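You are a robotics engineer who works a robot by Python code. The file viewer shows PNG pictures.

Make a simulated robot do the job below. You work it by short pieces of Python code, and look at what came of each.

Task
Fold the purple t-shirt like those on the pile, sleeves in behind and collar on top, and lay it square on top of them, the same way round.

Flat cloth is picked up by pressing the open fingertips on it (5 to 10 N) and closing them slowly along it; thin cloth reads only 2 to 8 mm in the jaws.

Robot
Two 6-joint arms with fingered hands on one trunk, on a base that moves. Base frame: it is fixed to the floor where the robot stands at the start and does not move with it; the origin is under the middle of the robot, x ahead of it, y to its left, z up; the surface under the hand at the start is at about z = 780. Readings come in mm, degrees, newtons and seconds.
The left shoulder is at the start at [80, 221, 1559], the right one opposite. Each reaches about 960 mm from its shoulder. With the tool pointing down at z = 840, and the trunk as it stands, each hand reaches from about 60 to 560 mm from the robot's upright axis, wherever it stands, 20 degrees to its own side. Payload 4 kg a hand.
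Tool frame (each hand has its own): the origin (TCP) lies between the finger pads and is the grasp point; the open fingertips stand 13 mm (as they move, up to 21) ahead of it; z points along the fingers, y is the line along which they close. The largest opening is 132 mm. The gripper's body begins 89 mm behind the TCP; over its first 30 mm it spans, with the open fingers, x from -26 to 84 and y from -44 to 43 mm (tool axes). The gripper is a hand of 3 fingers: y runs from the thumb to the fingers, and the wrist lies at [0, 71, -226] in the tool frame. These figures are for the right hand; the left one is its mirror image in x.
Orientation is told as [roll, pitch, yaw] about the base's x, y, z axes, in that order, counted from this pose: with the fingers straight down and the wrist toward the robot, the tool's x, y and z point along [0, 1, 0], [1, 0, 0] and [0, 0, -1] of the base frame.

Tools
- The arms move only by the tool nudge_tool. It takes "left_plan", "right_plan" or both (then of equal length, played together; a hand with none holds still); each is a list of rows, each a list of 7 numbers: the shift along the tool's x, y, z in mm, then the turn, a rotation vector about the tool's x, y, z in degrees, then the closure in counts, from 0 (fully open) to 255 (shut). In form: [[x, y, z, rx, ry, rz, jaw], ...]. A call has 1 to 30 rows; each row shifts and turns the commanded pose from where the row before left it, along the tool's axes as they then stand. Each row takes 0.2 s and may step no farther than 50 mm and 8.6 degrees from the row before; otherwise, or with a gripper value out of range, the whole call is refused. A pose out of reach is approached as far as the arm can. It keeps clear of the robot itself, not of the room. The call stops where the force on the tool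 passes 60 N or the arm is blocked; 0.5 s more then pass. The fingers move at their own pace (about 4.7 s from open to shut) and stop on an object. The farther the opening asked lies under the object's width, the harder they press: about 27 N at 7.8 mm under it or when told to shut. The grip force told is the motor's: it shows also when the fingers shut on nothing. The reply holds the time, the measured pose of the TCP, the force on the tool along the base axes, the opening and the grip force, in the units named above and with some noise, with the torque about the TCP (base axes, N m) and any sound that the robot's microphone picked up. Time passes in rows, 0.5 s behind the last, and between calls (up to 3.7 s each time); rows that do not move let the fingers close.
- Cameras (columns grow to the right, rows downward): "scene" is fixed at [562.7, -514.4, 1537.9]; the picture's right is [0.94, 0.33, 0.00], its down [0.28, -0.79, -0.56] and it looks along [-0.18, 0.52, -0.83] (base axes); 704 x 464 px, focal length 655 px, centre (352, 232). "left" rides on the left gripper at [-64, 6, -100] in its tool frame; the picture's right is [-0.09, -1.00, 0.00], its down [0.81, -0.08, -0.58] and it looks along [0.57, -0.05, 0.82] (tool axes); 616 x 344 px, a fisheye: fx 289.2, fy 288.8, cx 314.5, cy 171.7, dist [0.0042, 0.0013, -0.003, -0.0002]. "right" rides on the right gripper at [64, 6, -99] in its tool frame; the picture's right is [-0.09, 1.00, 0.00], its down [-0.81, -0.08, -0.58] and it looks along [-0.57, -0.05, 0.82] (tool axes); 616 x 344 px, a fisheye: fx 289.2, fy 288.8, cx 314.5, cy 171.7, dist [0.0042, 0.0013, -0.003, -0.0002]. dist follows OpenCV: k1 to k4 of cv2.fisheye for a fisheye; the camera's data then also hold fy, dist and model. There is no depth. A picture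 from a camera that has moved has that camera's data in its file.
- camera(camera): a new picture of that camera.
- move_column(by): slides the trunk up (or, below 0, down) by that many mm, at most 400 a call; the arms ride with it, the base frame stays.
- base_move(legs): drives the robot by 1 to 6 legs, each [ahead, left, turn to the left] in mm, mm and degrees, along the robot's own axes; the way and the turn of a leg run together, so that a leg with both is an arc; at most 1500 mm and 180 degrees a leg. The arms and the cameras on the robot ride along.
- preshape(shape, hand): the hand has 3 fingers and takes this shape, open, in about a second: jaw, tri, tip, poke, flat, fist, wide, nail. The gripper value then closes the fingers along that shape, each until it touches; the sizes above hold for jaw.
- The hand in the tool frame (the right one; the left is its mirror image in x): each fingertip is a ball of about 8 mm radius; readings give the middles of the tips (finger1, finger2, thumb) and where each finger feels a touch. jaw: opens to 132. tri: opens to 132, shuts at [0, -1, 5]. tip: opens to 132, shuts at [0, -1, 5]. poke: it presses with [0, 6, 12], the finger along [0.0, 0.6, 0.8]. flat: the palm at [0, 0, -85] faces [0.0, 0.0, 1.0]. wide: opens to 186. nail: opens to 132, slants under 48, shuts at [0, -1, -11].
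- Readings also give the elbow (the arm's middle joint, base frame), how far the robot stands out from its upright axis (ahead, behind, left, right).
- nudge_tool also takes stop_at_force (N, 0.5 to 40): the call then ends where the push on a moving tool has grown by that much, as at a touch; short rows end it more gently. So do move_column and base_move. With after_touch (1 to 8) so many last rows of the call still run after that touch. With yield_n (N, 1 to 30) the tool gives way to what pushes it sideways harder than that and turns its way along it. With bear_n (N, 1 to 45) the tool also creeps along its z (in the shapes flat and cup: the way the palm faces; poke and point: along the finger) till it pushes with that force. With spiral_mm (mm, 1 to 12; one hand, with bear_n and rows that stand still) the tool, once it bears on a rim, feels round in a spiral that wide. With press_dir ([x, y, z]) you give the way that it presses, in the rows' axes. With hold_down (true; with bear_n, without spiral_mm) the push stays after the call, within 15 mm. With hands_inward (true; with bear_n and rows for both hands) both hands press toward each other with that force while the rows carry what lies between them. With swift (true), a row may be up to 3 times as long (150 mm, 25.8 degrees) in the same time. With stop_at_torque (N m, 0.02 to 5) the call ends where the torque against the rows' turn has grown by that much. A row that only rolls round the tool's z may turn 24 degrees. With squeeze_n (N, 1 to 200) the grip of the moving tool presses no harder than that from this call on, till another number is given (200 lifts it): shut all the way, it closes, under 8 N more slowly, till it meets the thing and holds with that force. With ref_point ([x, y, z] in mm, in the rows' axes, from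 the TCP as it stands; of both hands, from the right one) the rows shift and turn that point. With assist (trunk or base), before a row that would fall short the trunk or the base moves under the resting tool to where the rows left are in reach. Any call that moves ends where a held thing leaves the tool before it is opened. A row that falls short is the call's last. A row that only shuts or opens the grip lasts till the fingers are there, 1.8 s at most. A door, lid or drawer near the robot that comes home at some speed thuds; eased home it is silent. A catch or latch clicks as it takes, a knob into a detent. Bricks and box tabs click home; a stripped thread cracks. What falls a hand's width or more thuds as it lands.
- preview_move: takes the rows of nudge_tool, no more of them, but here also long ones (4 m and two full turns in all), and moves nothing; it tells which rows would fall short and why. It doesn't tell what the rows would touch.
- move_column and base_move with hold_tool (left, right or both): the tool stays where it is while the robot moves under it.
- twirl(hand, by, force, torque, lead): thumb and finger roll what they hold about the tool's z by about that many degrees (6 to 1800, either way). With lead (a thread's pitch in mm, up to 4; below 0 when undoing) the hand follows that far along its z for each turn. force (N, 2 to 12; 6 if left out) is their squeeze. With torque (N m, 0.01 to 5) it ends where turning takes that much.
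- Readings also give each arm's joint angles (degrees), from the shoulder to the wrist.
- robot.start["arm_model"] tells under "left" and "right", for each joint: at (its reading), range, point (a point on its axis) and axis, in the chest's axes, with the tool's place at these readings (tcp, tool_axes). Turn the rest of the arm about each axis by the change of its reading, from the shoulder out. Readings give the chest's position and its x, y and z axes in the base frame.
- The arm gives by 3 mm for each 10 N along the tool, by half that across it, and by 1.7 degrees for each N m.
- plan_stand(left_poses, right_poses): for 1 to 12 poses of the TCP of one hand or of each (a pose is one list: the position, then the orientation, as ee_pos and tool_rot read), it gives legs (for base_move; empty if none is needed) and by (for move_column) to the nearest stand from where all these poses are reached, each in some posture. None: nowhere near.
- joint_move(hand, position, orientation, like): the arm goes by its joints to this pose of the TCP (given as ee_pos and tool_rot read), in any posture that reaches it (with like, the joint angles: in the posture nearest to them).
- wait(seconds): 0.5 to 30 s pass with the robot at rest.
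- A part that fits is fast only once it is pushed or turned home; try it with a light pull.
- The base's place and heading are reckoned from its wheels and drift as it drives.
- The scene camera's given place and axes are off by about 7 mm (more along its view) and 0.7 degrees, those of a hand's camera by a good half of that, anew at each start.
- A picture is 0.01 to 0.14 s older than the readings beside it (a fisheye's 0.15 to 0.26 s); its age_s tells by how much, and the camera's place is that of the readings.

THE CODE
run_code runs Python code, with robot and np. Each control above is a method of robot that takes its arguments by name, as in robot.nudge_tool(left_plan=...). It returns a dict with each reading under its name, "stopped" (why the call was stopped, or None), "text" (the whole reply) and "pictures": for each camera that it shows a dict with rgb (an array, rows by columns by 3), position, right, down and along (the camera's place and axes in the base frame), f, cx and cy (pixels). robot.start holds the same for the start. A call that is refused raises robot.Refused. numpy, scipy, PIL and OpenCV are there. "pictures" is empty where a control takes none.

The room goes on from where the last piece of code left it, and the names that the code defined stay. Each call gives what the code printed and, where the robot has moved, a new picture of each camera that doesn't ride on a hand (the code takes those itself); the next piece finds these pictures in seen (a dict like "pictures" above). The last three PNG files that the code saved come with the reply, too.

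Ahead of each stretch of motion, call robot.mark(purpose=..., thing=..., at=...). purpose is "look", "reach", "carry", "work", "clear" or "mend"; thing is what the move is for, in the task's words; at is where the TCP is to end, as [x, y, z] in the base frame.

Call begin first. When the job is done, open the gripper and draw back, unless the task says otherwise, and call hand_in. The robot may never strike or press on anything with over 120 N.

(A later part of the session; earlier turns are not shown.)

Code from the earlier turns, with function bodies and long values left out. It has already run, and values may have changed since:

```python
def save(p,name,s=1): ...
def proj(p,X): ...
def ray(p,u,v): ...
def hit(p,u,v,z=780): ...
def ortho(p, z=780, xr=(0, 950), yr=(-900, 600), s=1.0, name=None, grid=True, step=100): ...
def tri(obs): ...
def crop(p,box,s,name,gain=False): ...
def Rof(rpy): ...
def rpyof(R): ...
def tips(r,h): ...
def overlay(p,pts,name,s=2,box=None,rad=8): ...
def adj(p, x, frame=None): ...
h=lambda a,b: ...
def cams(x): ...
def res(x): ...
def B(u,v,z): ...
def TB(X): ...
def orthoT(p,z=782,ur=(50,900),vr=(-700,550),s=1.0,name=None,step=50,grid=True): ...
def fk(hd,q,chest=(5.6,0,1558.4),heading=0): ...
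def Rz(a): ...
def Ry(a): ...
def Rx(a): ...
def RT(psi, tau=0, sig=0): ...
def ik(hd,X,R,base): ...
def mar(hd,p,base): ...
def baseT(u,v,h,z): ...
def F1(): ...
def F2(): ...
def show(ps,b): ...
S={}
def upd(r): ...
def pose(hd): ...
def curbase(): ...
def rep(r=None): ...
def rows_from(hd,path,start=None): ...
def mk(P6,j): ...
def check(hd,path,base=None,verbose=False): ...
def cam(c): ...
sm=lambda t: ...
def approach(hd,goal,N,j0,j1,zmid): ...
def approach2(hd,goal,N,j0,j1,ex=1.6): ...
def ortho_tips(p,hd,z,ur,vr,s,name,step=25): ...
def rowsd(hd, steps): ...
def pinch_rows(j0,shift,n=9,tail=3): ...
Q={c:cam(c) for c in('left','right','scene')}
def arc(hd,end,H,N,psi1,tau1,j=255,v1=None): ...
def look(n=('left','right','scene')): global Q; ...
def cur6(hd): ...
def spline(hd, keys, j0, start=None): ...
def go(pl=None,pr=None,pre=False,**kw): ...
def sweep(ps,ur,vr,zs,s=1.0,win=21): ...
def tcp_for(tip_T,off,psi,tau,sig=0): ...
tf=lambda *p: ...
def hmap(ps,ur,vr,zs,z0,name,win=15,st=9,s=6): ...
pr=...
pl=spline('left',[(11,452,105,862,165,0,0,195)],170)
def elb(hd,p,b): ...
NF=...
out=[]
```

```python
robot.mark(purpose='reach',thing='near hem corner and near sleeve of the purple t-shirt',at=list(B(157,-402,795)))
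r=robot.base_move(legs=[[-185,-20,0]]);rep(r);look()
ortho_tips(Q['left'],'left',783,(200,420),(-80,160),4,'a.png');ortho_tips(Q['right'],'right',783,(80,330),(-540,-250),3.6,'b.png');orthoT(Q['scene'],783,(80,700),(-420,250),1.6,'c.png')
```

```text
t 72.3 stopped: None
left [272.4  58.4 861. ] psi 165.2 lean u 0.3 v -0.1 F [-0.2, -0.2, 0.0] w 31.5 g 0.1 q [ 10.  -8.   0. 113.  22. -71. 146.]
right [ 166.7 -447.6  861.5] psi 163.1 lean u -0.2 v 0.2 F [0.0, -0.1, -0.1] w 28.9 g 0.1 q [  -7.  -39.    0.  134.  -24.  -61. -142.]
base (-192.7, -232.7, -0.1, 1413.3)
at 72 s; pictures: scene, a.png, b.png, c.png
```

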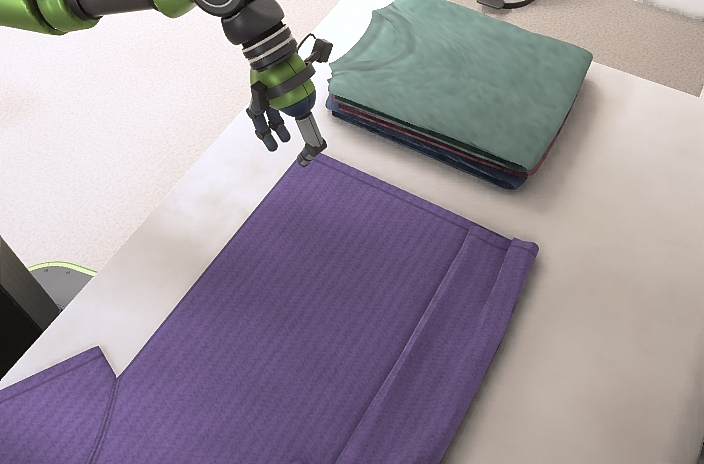

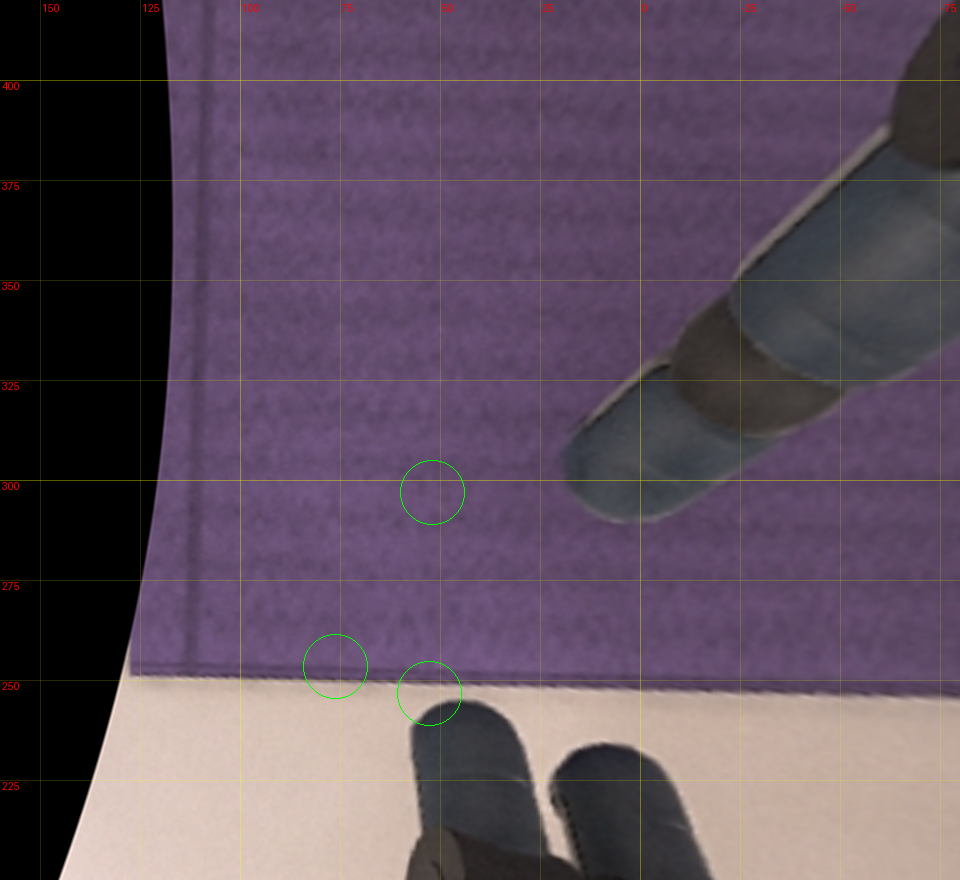

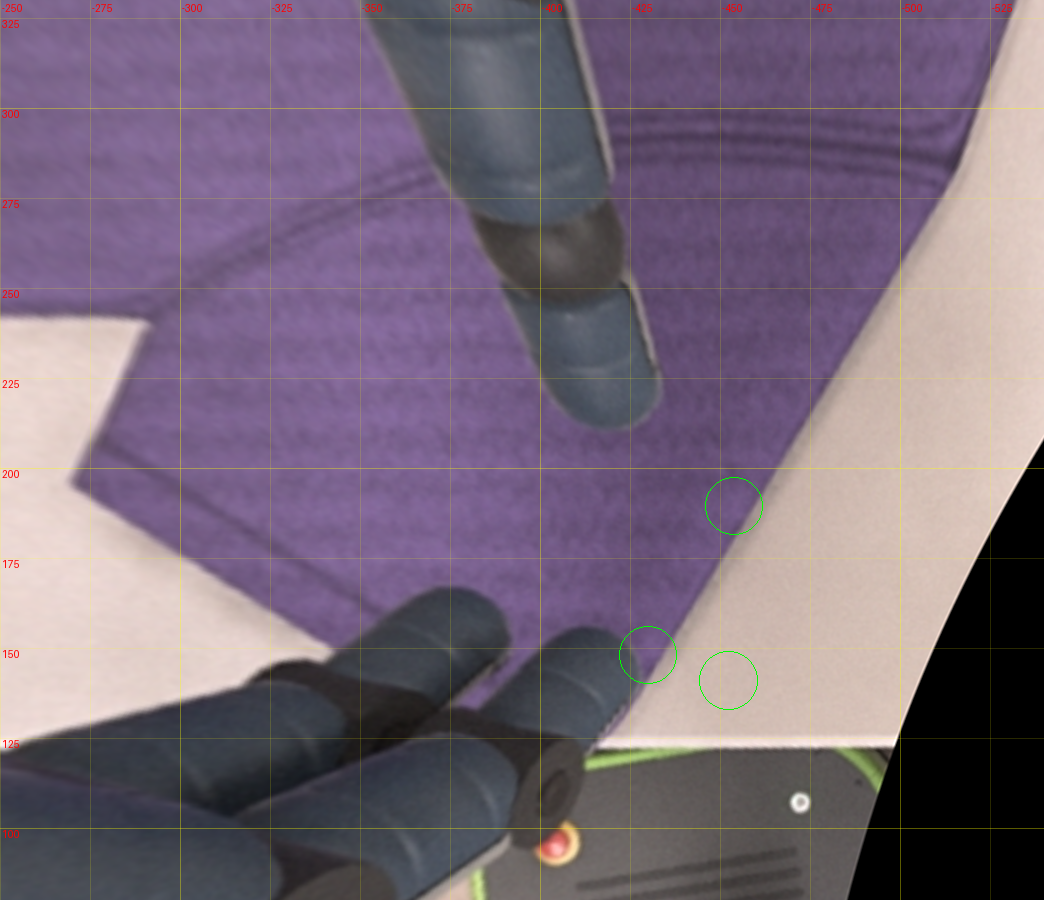

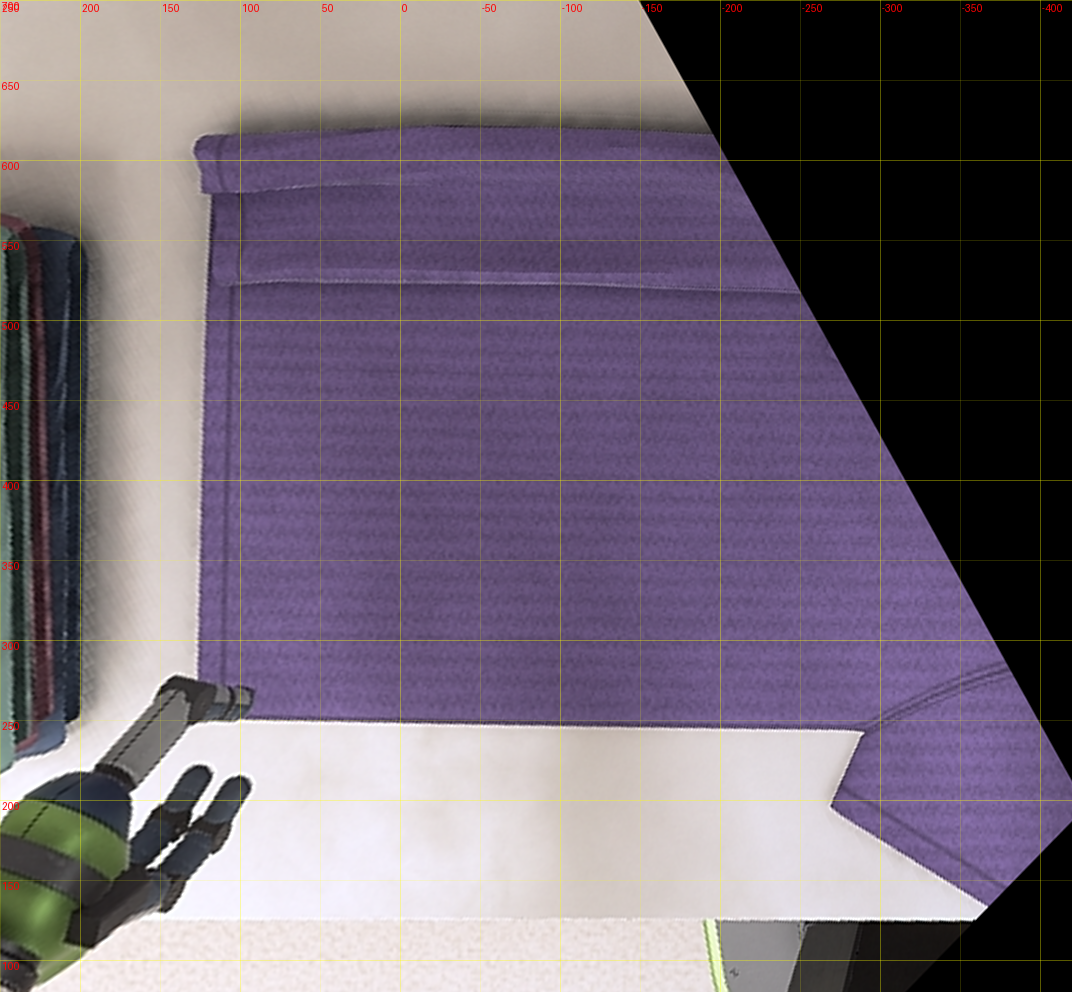

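```python
pl=spline('left',[(5,273,96,822,170,-.8,0,195),(8,273,101,802,172,-.8,0,195)],195)
pr=spline('right',[(5,158,-406,822,169,-.8,0,195),(8,157.5,-401,802,171,-.8,0,195)],195)
# thumb is about 1 mm higher than the fingers: lean toward it
pl=spline('left',[(5,273,96,822,170,.6,0,195),(8,273,101,802,172,.8,0,195)],195)
pr=spline('right',[(5,158,-406,822,169,.6,0,195),(8,157.5,-401,802,171,.8,0,195)],195)
if go(pl,pr,pre=True):
    go(pl,pr);look()
    ortho_tips(Q['left'],'left',783,(200,360),(20,160),6,'a.png');ortho_tips(Q['right'],'right',783,(90,250),(-460,-320),6,'b.png')
```

```text
left margins [27, 28, 28, 29, 29, 29, 29, 28] max step 13.5 mm 1.1 deg
right margins [15, 17, 18, 20, 21, 22, 23, 25] max step 14.8 mm 1.5 deg
every row is in reach
t 75.3 stopped: None
left [270.6 100.8 802.8] psi 171.8 lean u 0.6 v 0.2 F [0.1, 0.5, 0.4] w 31.5 g 0.0 q [ 16.  -7.   0. 102.  23. -63. 143.]
right [ 155.3 -401.1  802.3] psi 170.9 lean u 0.5 v 0.0 F [0.3, -0.3, 0.6] w 28.9 g 0.1 q [ -22.  -37.    0.  123.  -29.  -58. -130.]
base (-193.2, -232.8, -0.1, 1413.3)
at 75 s; pictures: scene, a.png, b.png
```

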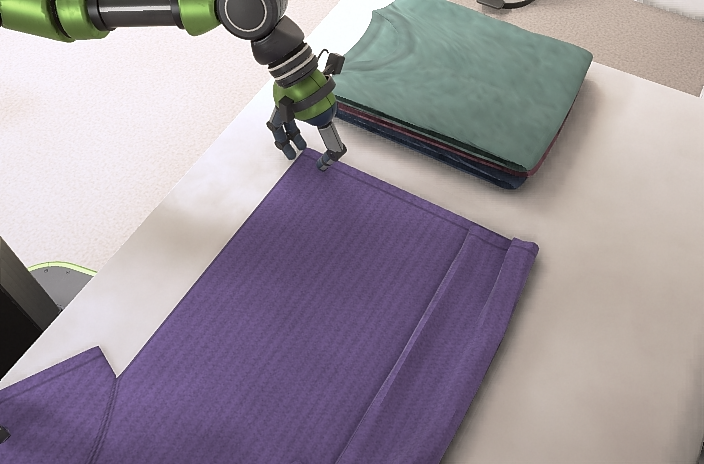

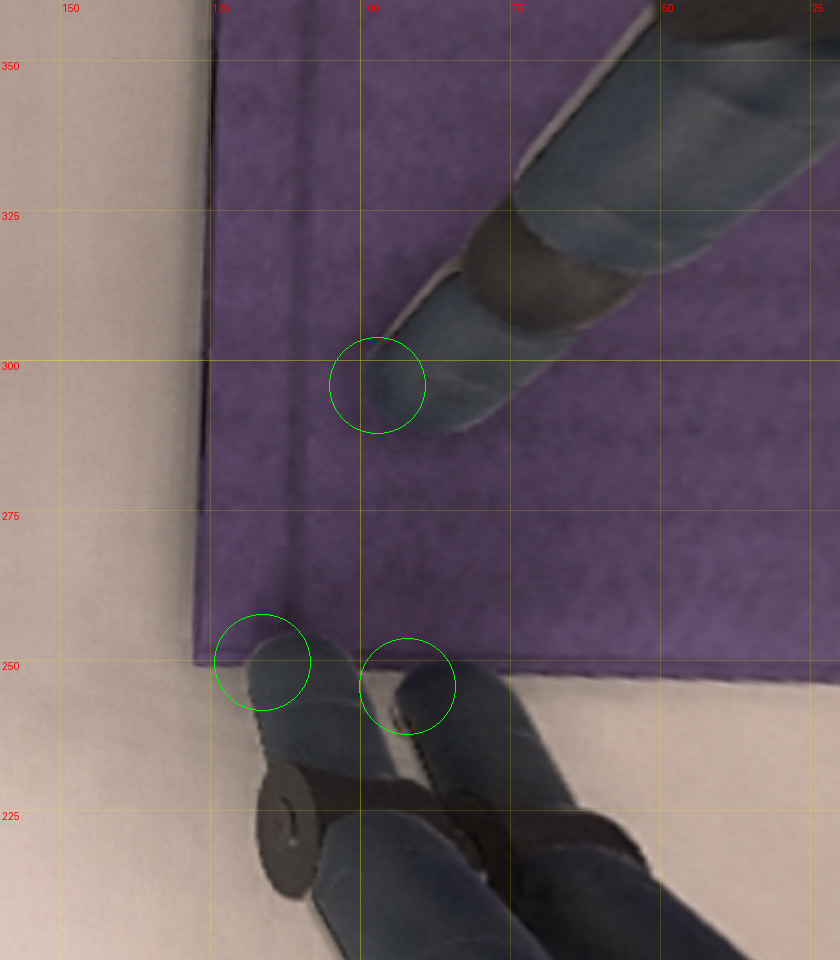

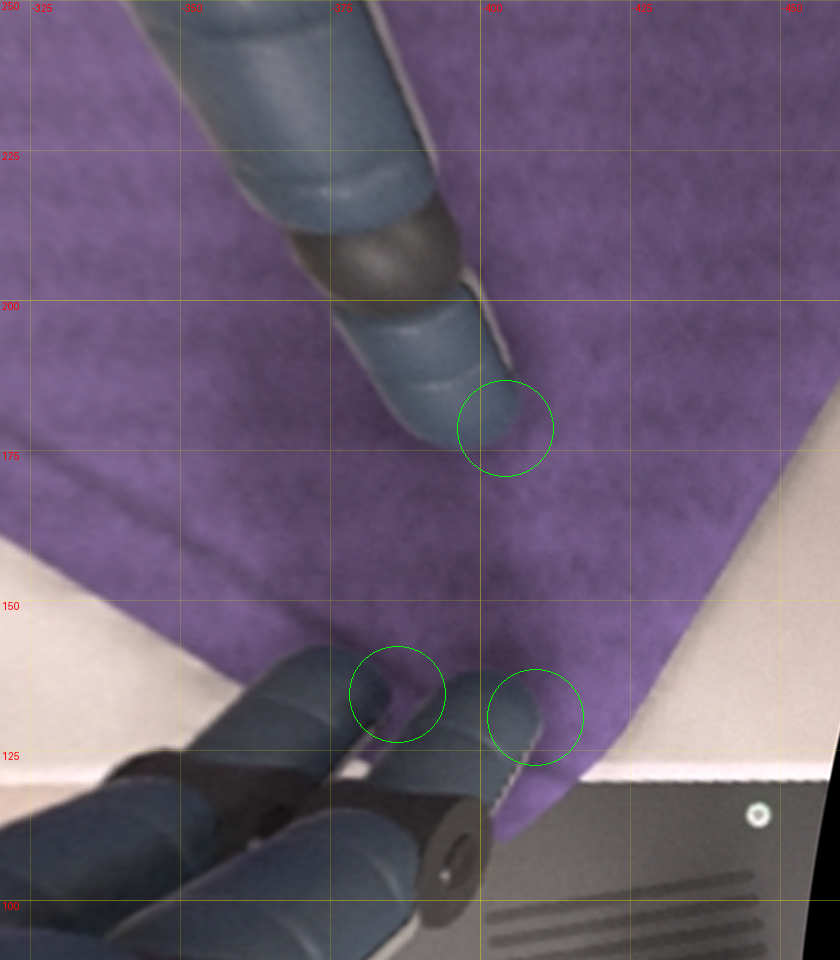

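```python
robot.mark(purpose='work',thing='pinch the near side of the purple t-shirt',at=list(B(175,-403,793)))
Ll=[[0,-3,3,0,0,0,195]]+[[0,0,0,0,0,0,195]]*4
Lr=[[0,0,3,0,0,0,195]]+[[0,0,0,0,0,0,195]]*4
r=robot.nudge_tool(left_plan=Ll,right_plan=Lr,bear_n=6);rep(r)
def pinch2(j0,shift,n=7,tail=2):
    js=[j0]+[j0+(255-j0)*(i+1)/n for i in range(n)]+[255]*tail
    sh=[shift/n]*n+[0]*(1+tail)
    return [[0,s,0,0,0,0,j] for s,j in zip(sh,js)]
r=robot.nudge_tool(left_plan=pinch2(195,-19),right_plan=pinch2(195,-18),bear_n=6);rep(r);look()
print(S['left_fingertips'],S['right_fingertips'])
save(Q['left'],'a.png',2);save(Q['right'],'b.png',2);orthoT(Q['scene'],783,(80,700),(-420,250),1.6,'c.png')
```

```text
t 76.9 stopped: None
left [274.1 100.5 795.7] psi 171.7 lean u 0.3 v 0.1 F [-0.2, -0.8, 5.8] w 30.8 g 0.1 q [ 15.  -6.   0. 100.  23. -61. 142.]
right [ 155.7 -400.9  795.5] psi 170.9 lean u 0.4 v -0.1 F [0.5, 0.6, 4.5] w 32.7 g 1.0 q [ -22.  -37.    0.  122.  -30.  -56. -129.]
base (-193.2, -232.8, -0.1, 1413.3)
t 79.2 stopped: None
left [291.8  98.4 792.6] psi 172.2 lean u 0.6 v 0.0 F [-2.2, 0.1, 5.7] w 11.0 g 27.3 q [ 14.  -4.   0.  97.  22. -60. 144.]
right [ 173.2 -403.8  792.3] psi 170.9 lean u 0.4 v -0.2 F [-1.8, 0.0, 7.3] w 10.6 g 27.4 q [ -18.  -34.    0.  120.  -27.  -55. -134.]
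base (-185.7, -236.2, -0.1, 1413.4)
[[-11.7, 8.9, 3.0], [12.1, 8.4, 2.3], [0.9, -4.4, -1.4]] [[12.2, 4.5, 1.7], [-12.9, 8.3, 2.2], [0.3, -4.4, -1.6]]
at 80 s; pictures: scene, a.png, b.png, c.png
```

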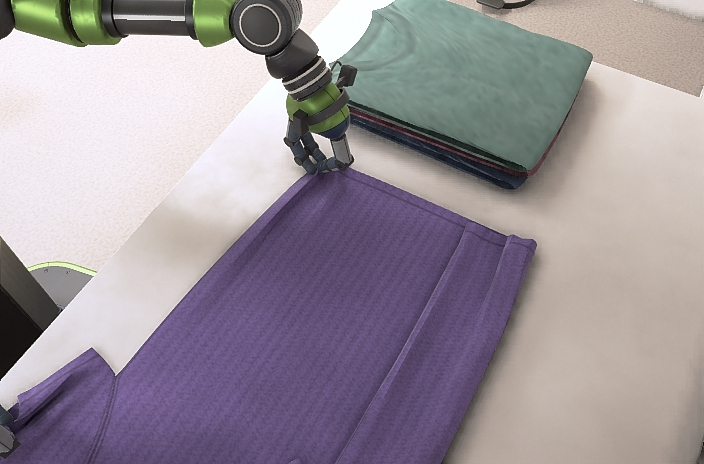

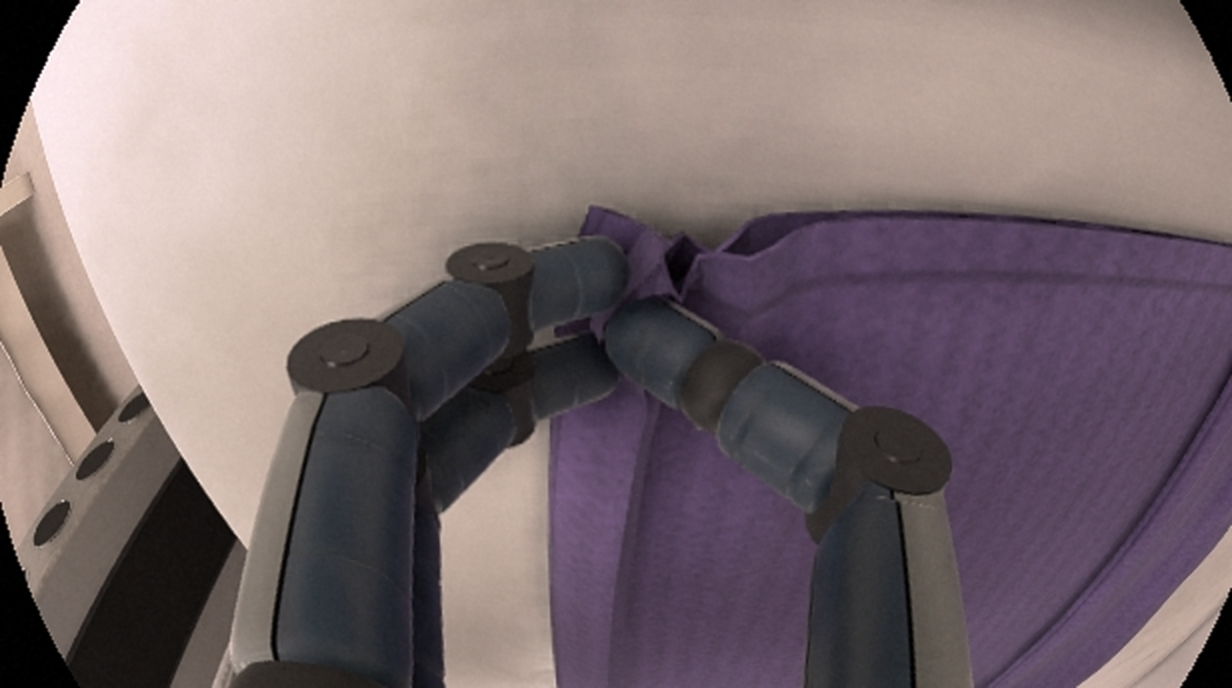

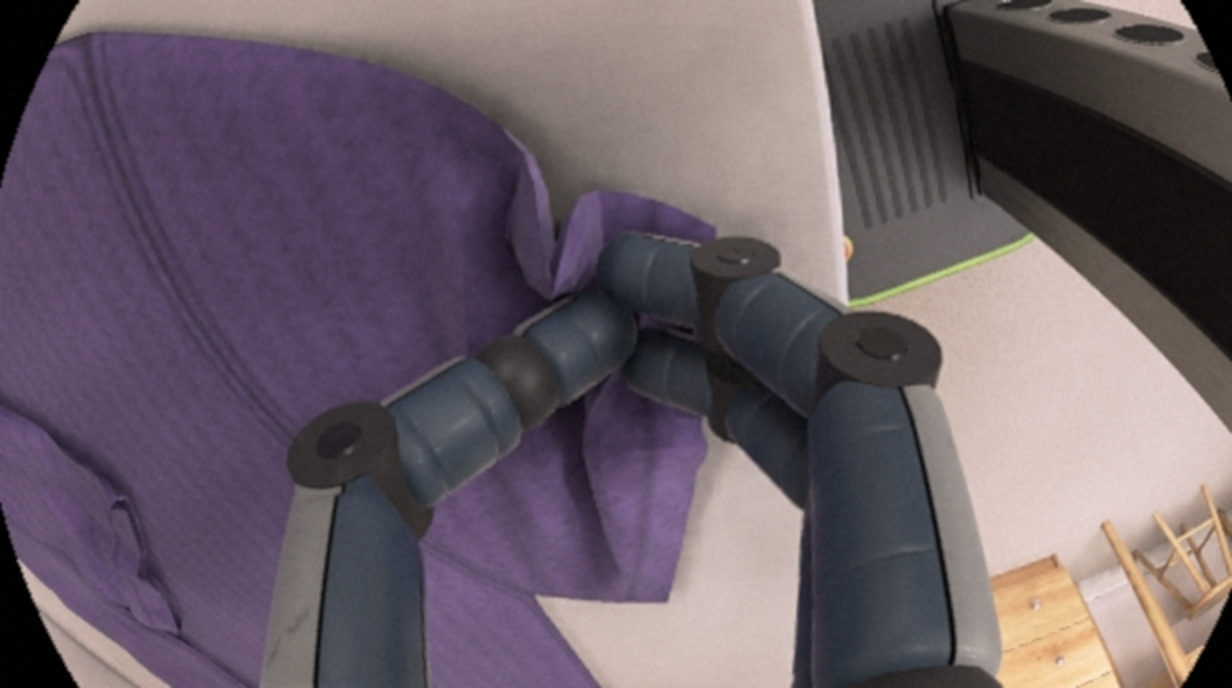

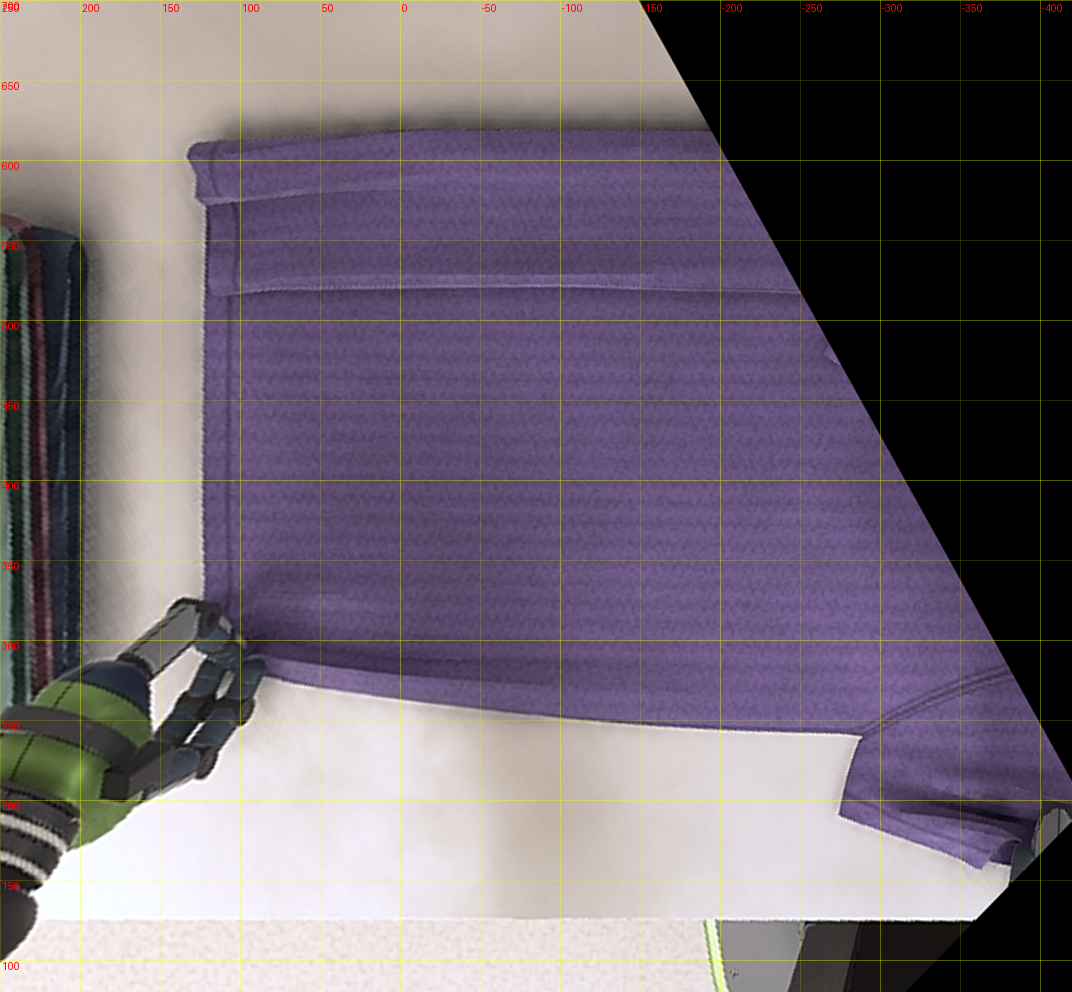

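```python
pl=arc('left',(391,99,808),42,20,172,33);pr=arc('right',(513,-401,816),135,20,168,22)
if go(pl,pr,pre=True):
    robot.mark(purpose='work',thing='fold the near side and sleeve of the purple t-shirt in',at=list(B(513,-401,816)))
    go(pl,pr);look()
    save(Q['left'],'a.png',2);save(Q['right'],'b.png',2);orthoT(Q['scene'],788,(200,700),(-420,250),1.8,'c.png')
```

```text
left margins [28, 27, 26, 25, 23, 22, 20, 19, 18, 17, 16, 15, 15, 14, 14, 14, 14, 14, 14, 14] max step 9.5 mm 2.5 deg
right margins [24, 22, 19, 17, 16, 15, 16, 14, 12, 11, 10, 10, 10, 10, 10, 11, 11, 12, 12, 13] max step 32.1 mm 1.7 deg
every row is in reach
t 87.9 stopped: None
left [391.9  98.5 804.6] psi 170.5 lean u 32.8 v 0.1 F [0.9, 0.4, 0.5] w 9.9 g 27.2 q [  5.  34.   0.  47.   7. -76. 158.]
right [ 513.7 -400.5  810.9] psi 167.3 lean u 22.4 v 0.4 F [1.8, 0.4, 1.0] w 7.2 g 26.5 q [   1.   33.    0.   51.  -11.  -68. -159.]
base (-185.6, -236.2, -0.1, 1413.3)
at 88 s; pictures: scene, a.png, b.png, c.png
```

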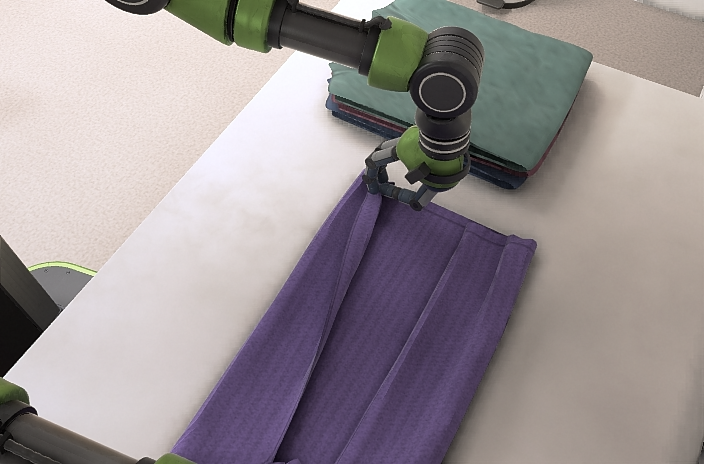

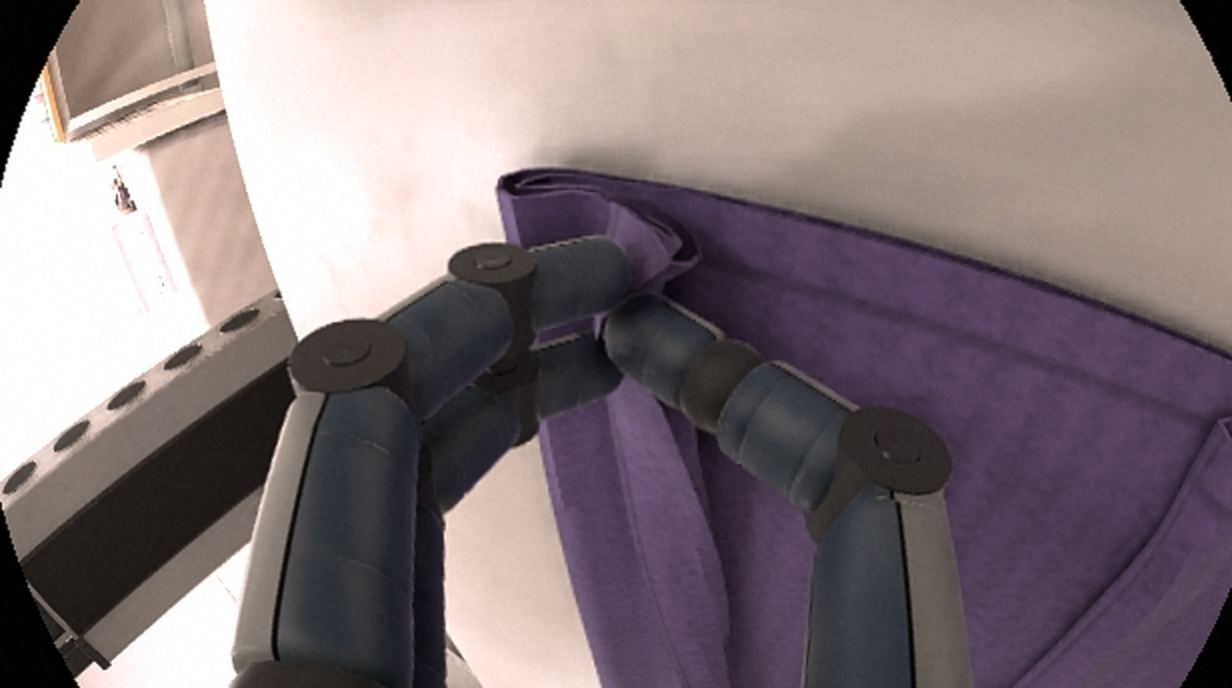

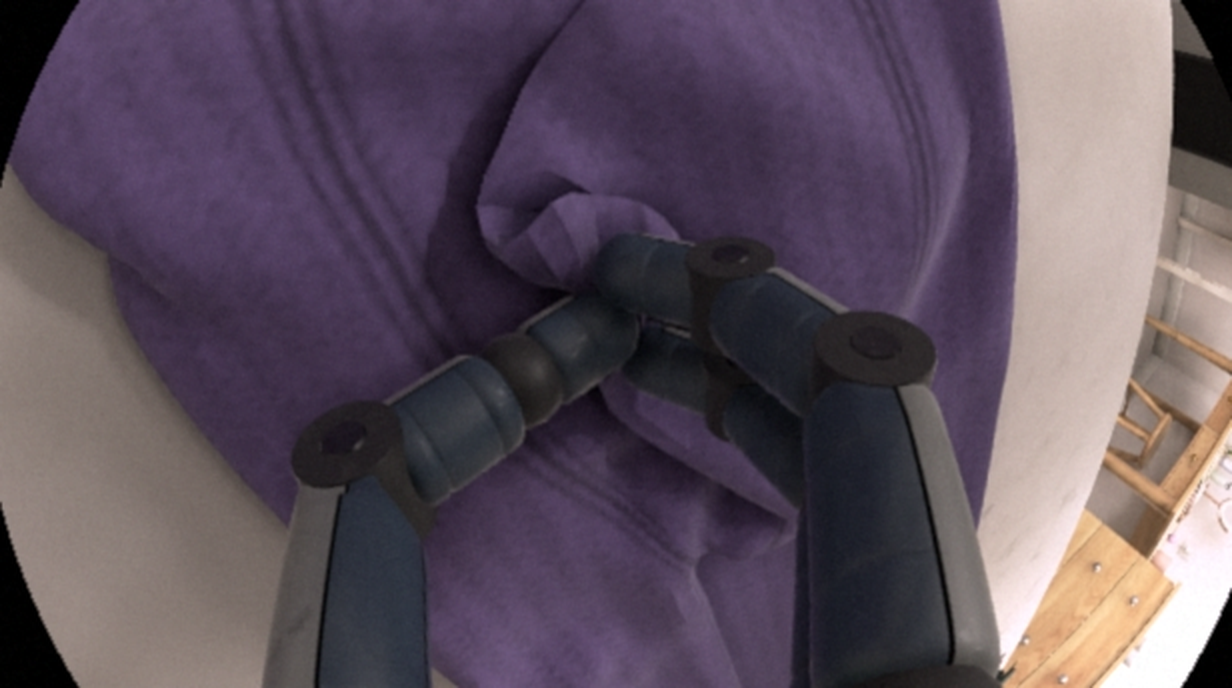

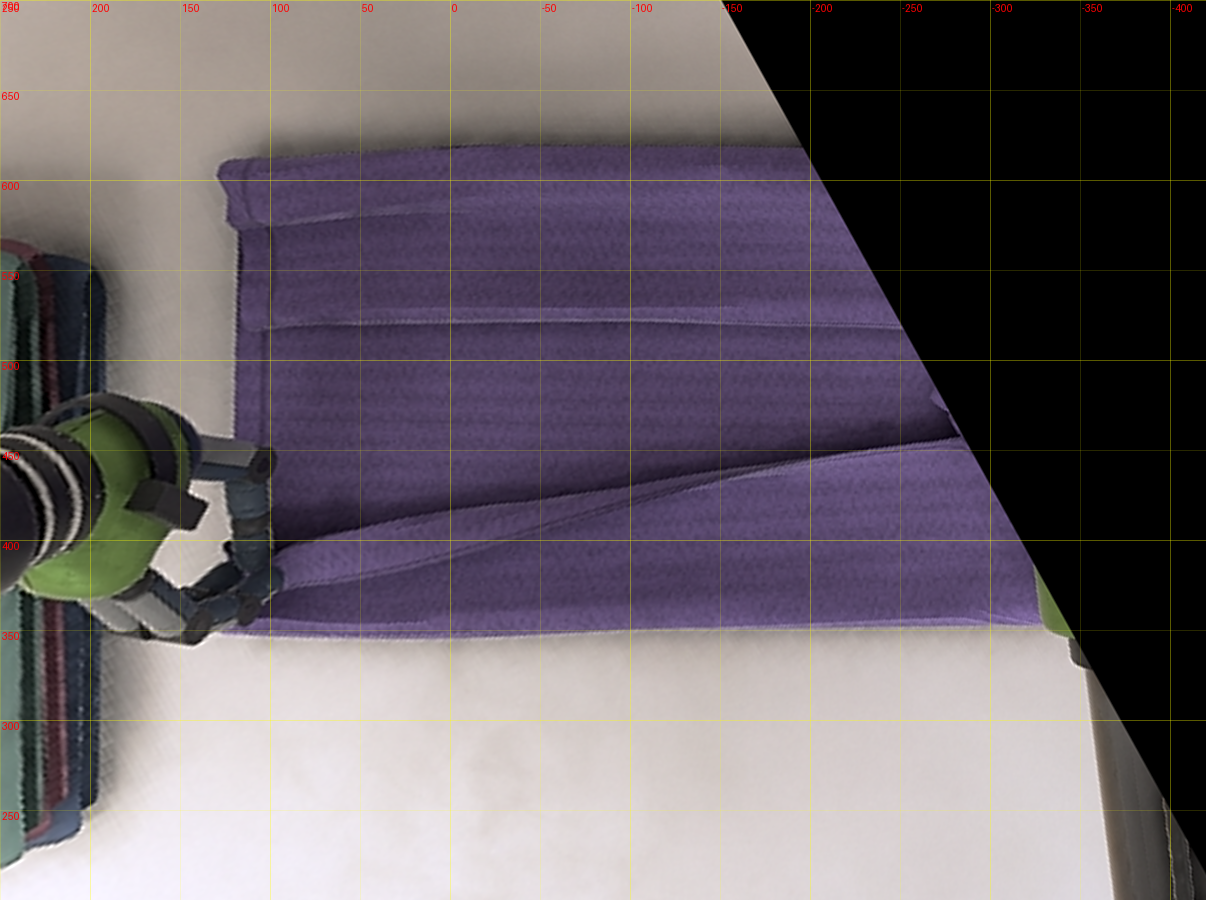

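```python
robot.mark(purpose='clear',thing='purple t-shirt',at=list(B(530,-400,822)))
pl=spline('left',[(2,388,98.5,805,170.5,32.8,0,255),(3,388,98.5,806,170.5,32,0,238),(6,394,98.5,810,170.5,24,0,195),(8,398,98.5,810,170.5,18,0,195)],255)
pr=spline('right',[(2,506,-400.5,812,167.3,22.4,0,255),(3,506,-400.5,813,167.3,22,0,238),(6,513,-400.5,818,167.3,19,0,195),(8,520,-400.5,820,167.3,15,0,195)],255)
go(pl,pr);look()
save(Q['left'],'a.png',2);save(Q['right'],'b.png',2);crop(Q['scene'],(280,120,480,320),5,'c.png')
```

```text
t 91.1 stopped: None
left [397.2  97.6 809.4] psi 170.1 lean u 18.3 v -0.4 F [0.1, 0.2, -0.4] w 30.8 g 0.0 q [  6.  23.   0.  68.  12. -72. 154.]
right [ 520.3 -400.3  820.5] psi 166.6 lean u 15.1 v -0.2 F [1.4, 0.3, -0.5] w 30.8 g 0.0 q [   1.   28.    0.   62.  -12.  -67. -157.]
base (-185.6, -236.2, -0.1, 1413.3)
at 91 s; pictures: scene, a.png, b.png, c.png
```

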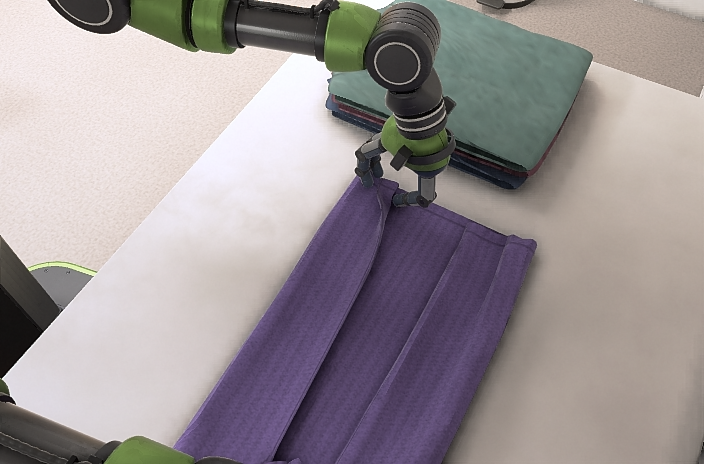

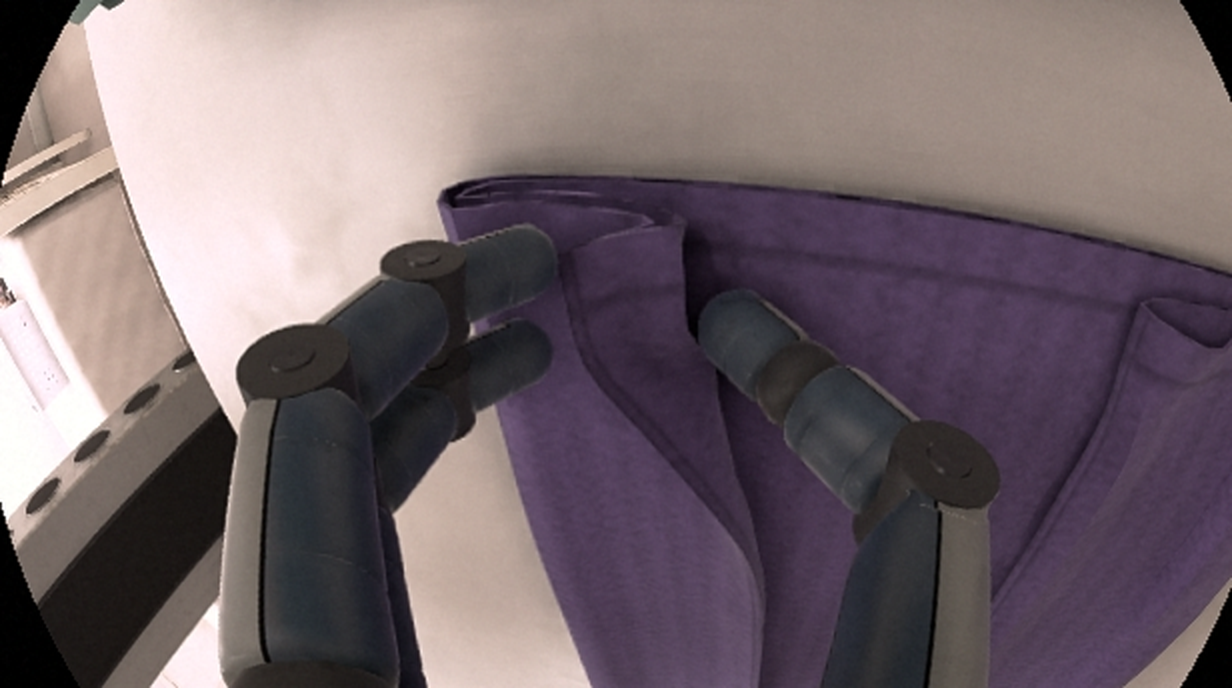

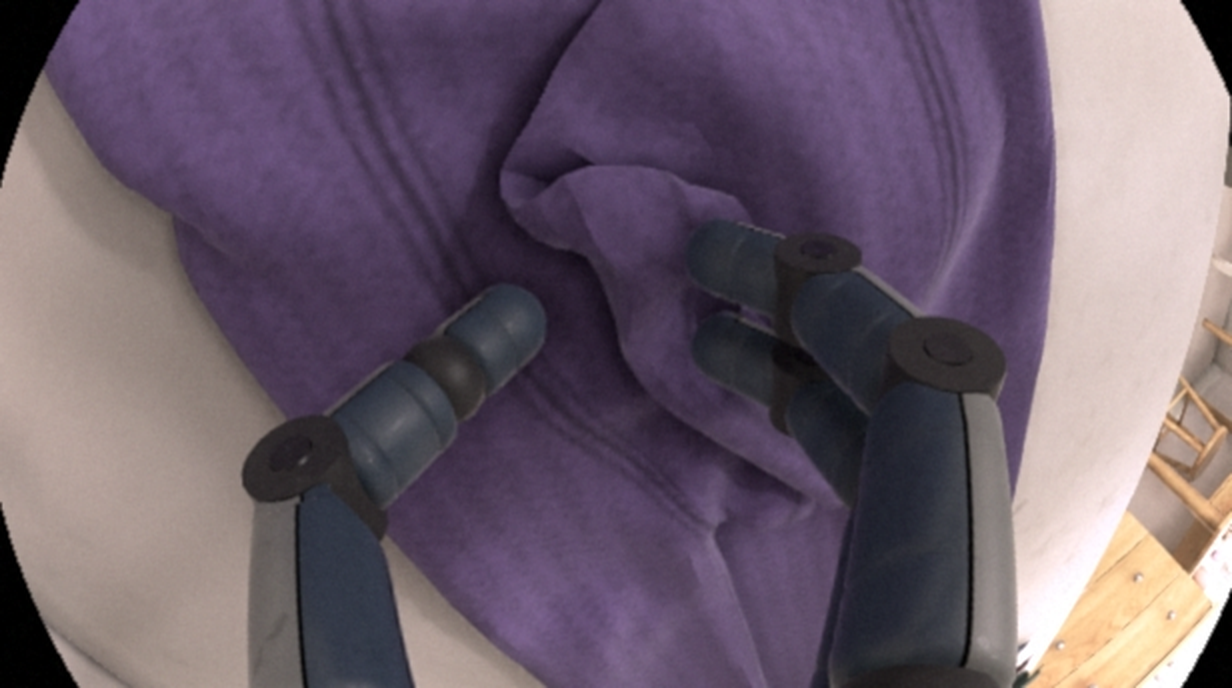

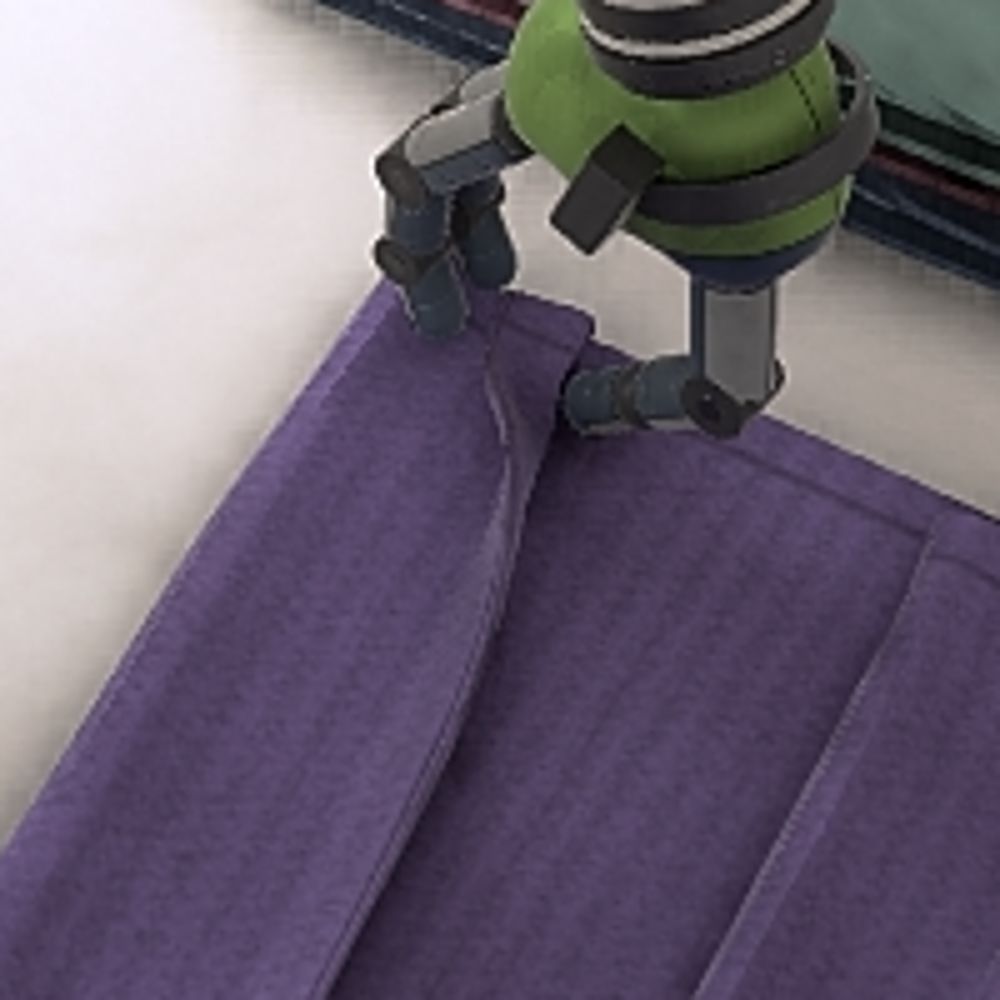

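```python
ff=lambda p,psi,tau:(*tcp_for(p,(0,24,5),psi,tau),psi,tau,0,195)
print([TB(x).round(0) for x in tips(S,'left')],[TB(x).round(0) for x in tips(S,'right')])
pl=spline('left',[(3,*ff((388,101,804),170,0)),(7,*ff((425,102,806),169,-5)),(9,*ff((450,102,818),167,-5)),(14,500,100,885,150,0,0,195)],195)
pr=spline('right',[(3,*ff((492,-394,811),166,0)),(7,*ff((545,-396,811),165,-6)),(9,*ff((570,-397,822),164,-6)),(14,560,-430,910,150,0,0,195)],195)
if go(pl,pr,pre=True):
    robot.mark(purpose='clear',thing='purple t-shirt',at=list(B(560,-430,910)))
    go(pl,pr);look()
    save(Q['right'],'b.png',2);orthoT(Q['right'],792,(280,700),(-620,-100),2.2,'a.png',25);orthoT(Q['scene'],788,(200,700),(-420,250),1.8,'c.png')
```

```text
[array([375., 114., 811.]), array([371.,  90., 813.]), array([419.,  94., 798.])] [array([ 494., -406.,  823.]), array([ 500., -383.,  821.]), array([ 541., -405.,  811.])]
left margins [20, 23, 25, 26, 27, 28, 29, 29, 30, 32, 34, 36, 39, 43] max step 15.6 mm 7.9 deg
right margins [17, 19, 21, 23, 24, 25, 26, 26, 27, 27, 28, 29, 30, 31] max step 28.5 mm 6.3 deg
every row is in reach
t 94.6 stopped: None
left [500.1  99.9 885.5] psi 149.7 lean u -0.1 v 0.2 F [-0.1, -0.2, -0.2] w 30.8 g 0.2 q [  8.  30.   0.  67.  30. -70. 129.]
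right [ 559.6 -430.   909.9] psi 150.0 lean u -0.0 v -0.2 F [0.2, -0.3, -0.1] w 30.8 g 0.1 q [   2.   25.    0.   79.  -24.  -72. -142.]
base (-185.6, -236.2, -0.1, 1413.3)
at 95 s; pictures: scene, b.png, a.png, c.png
```

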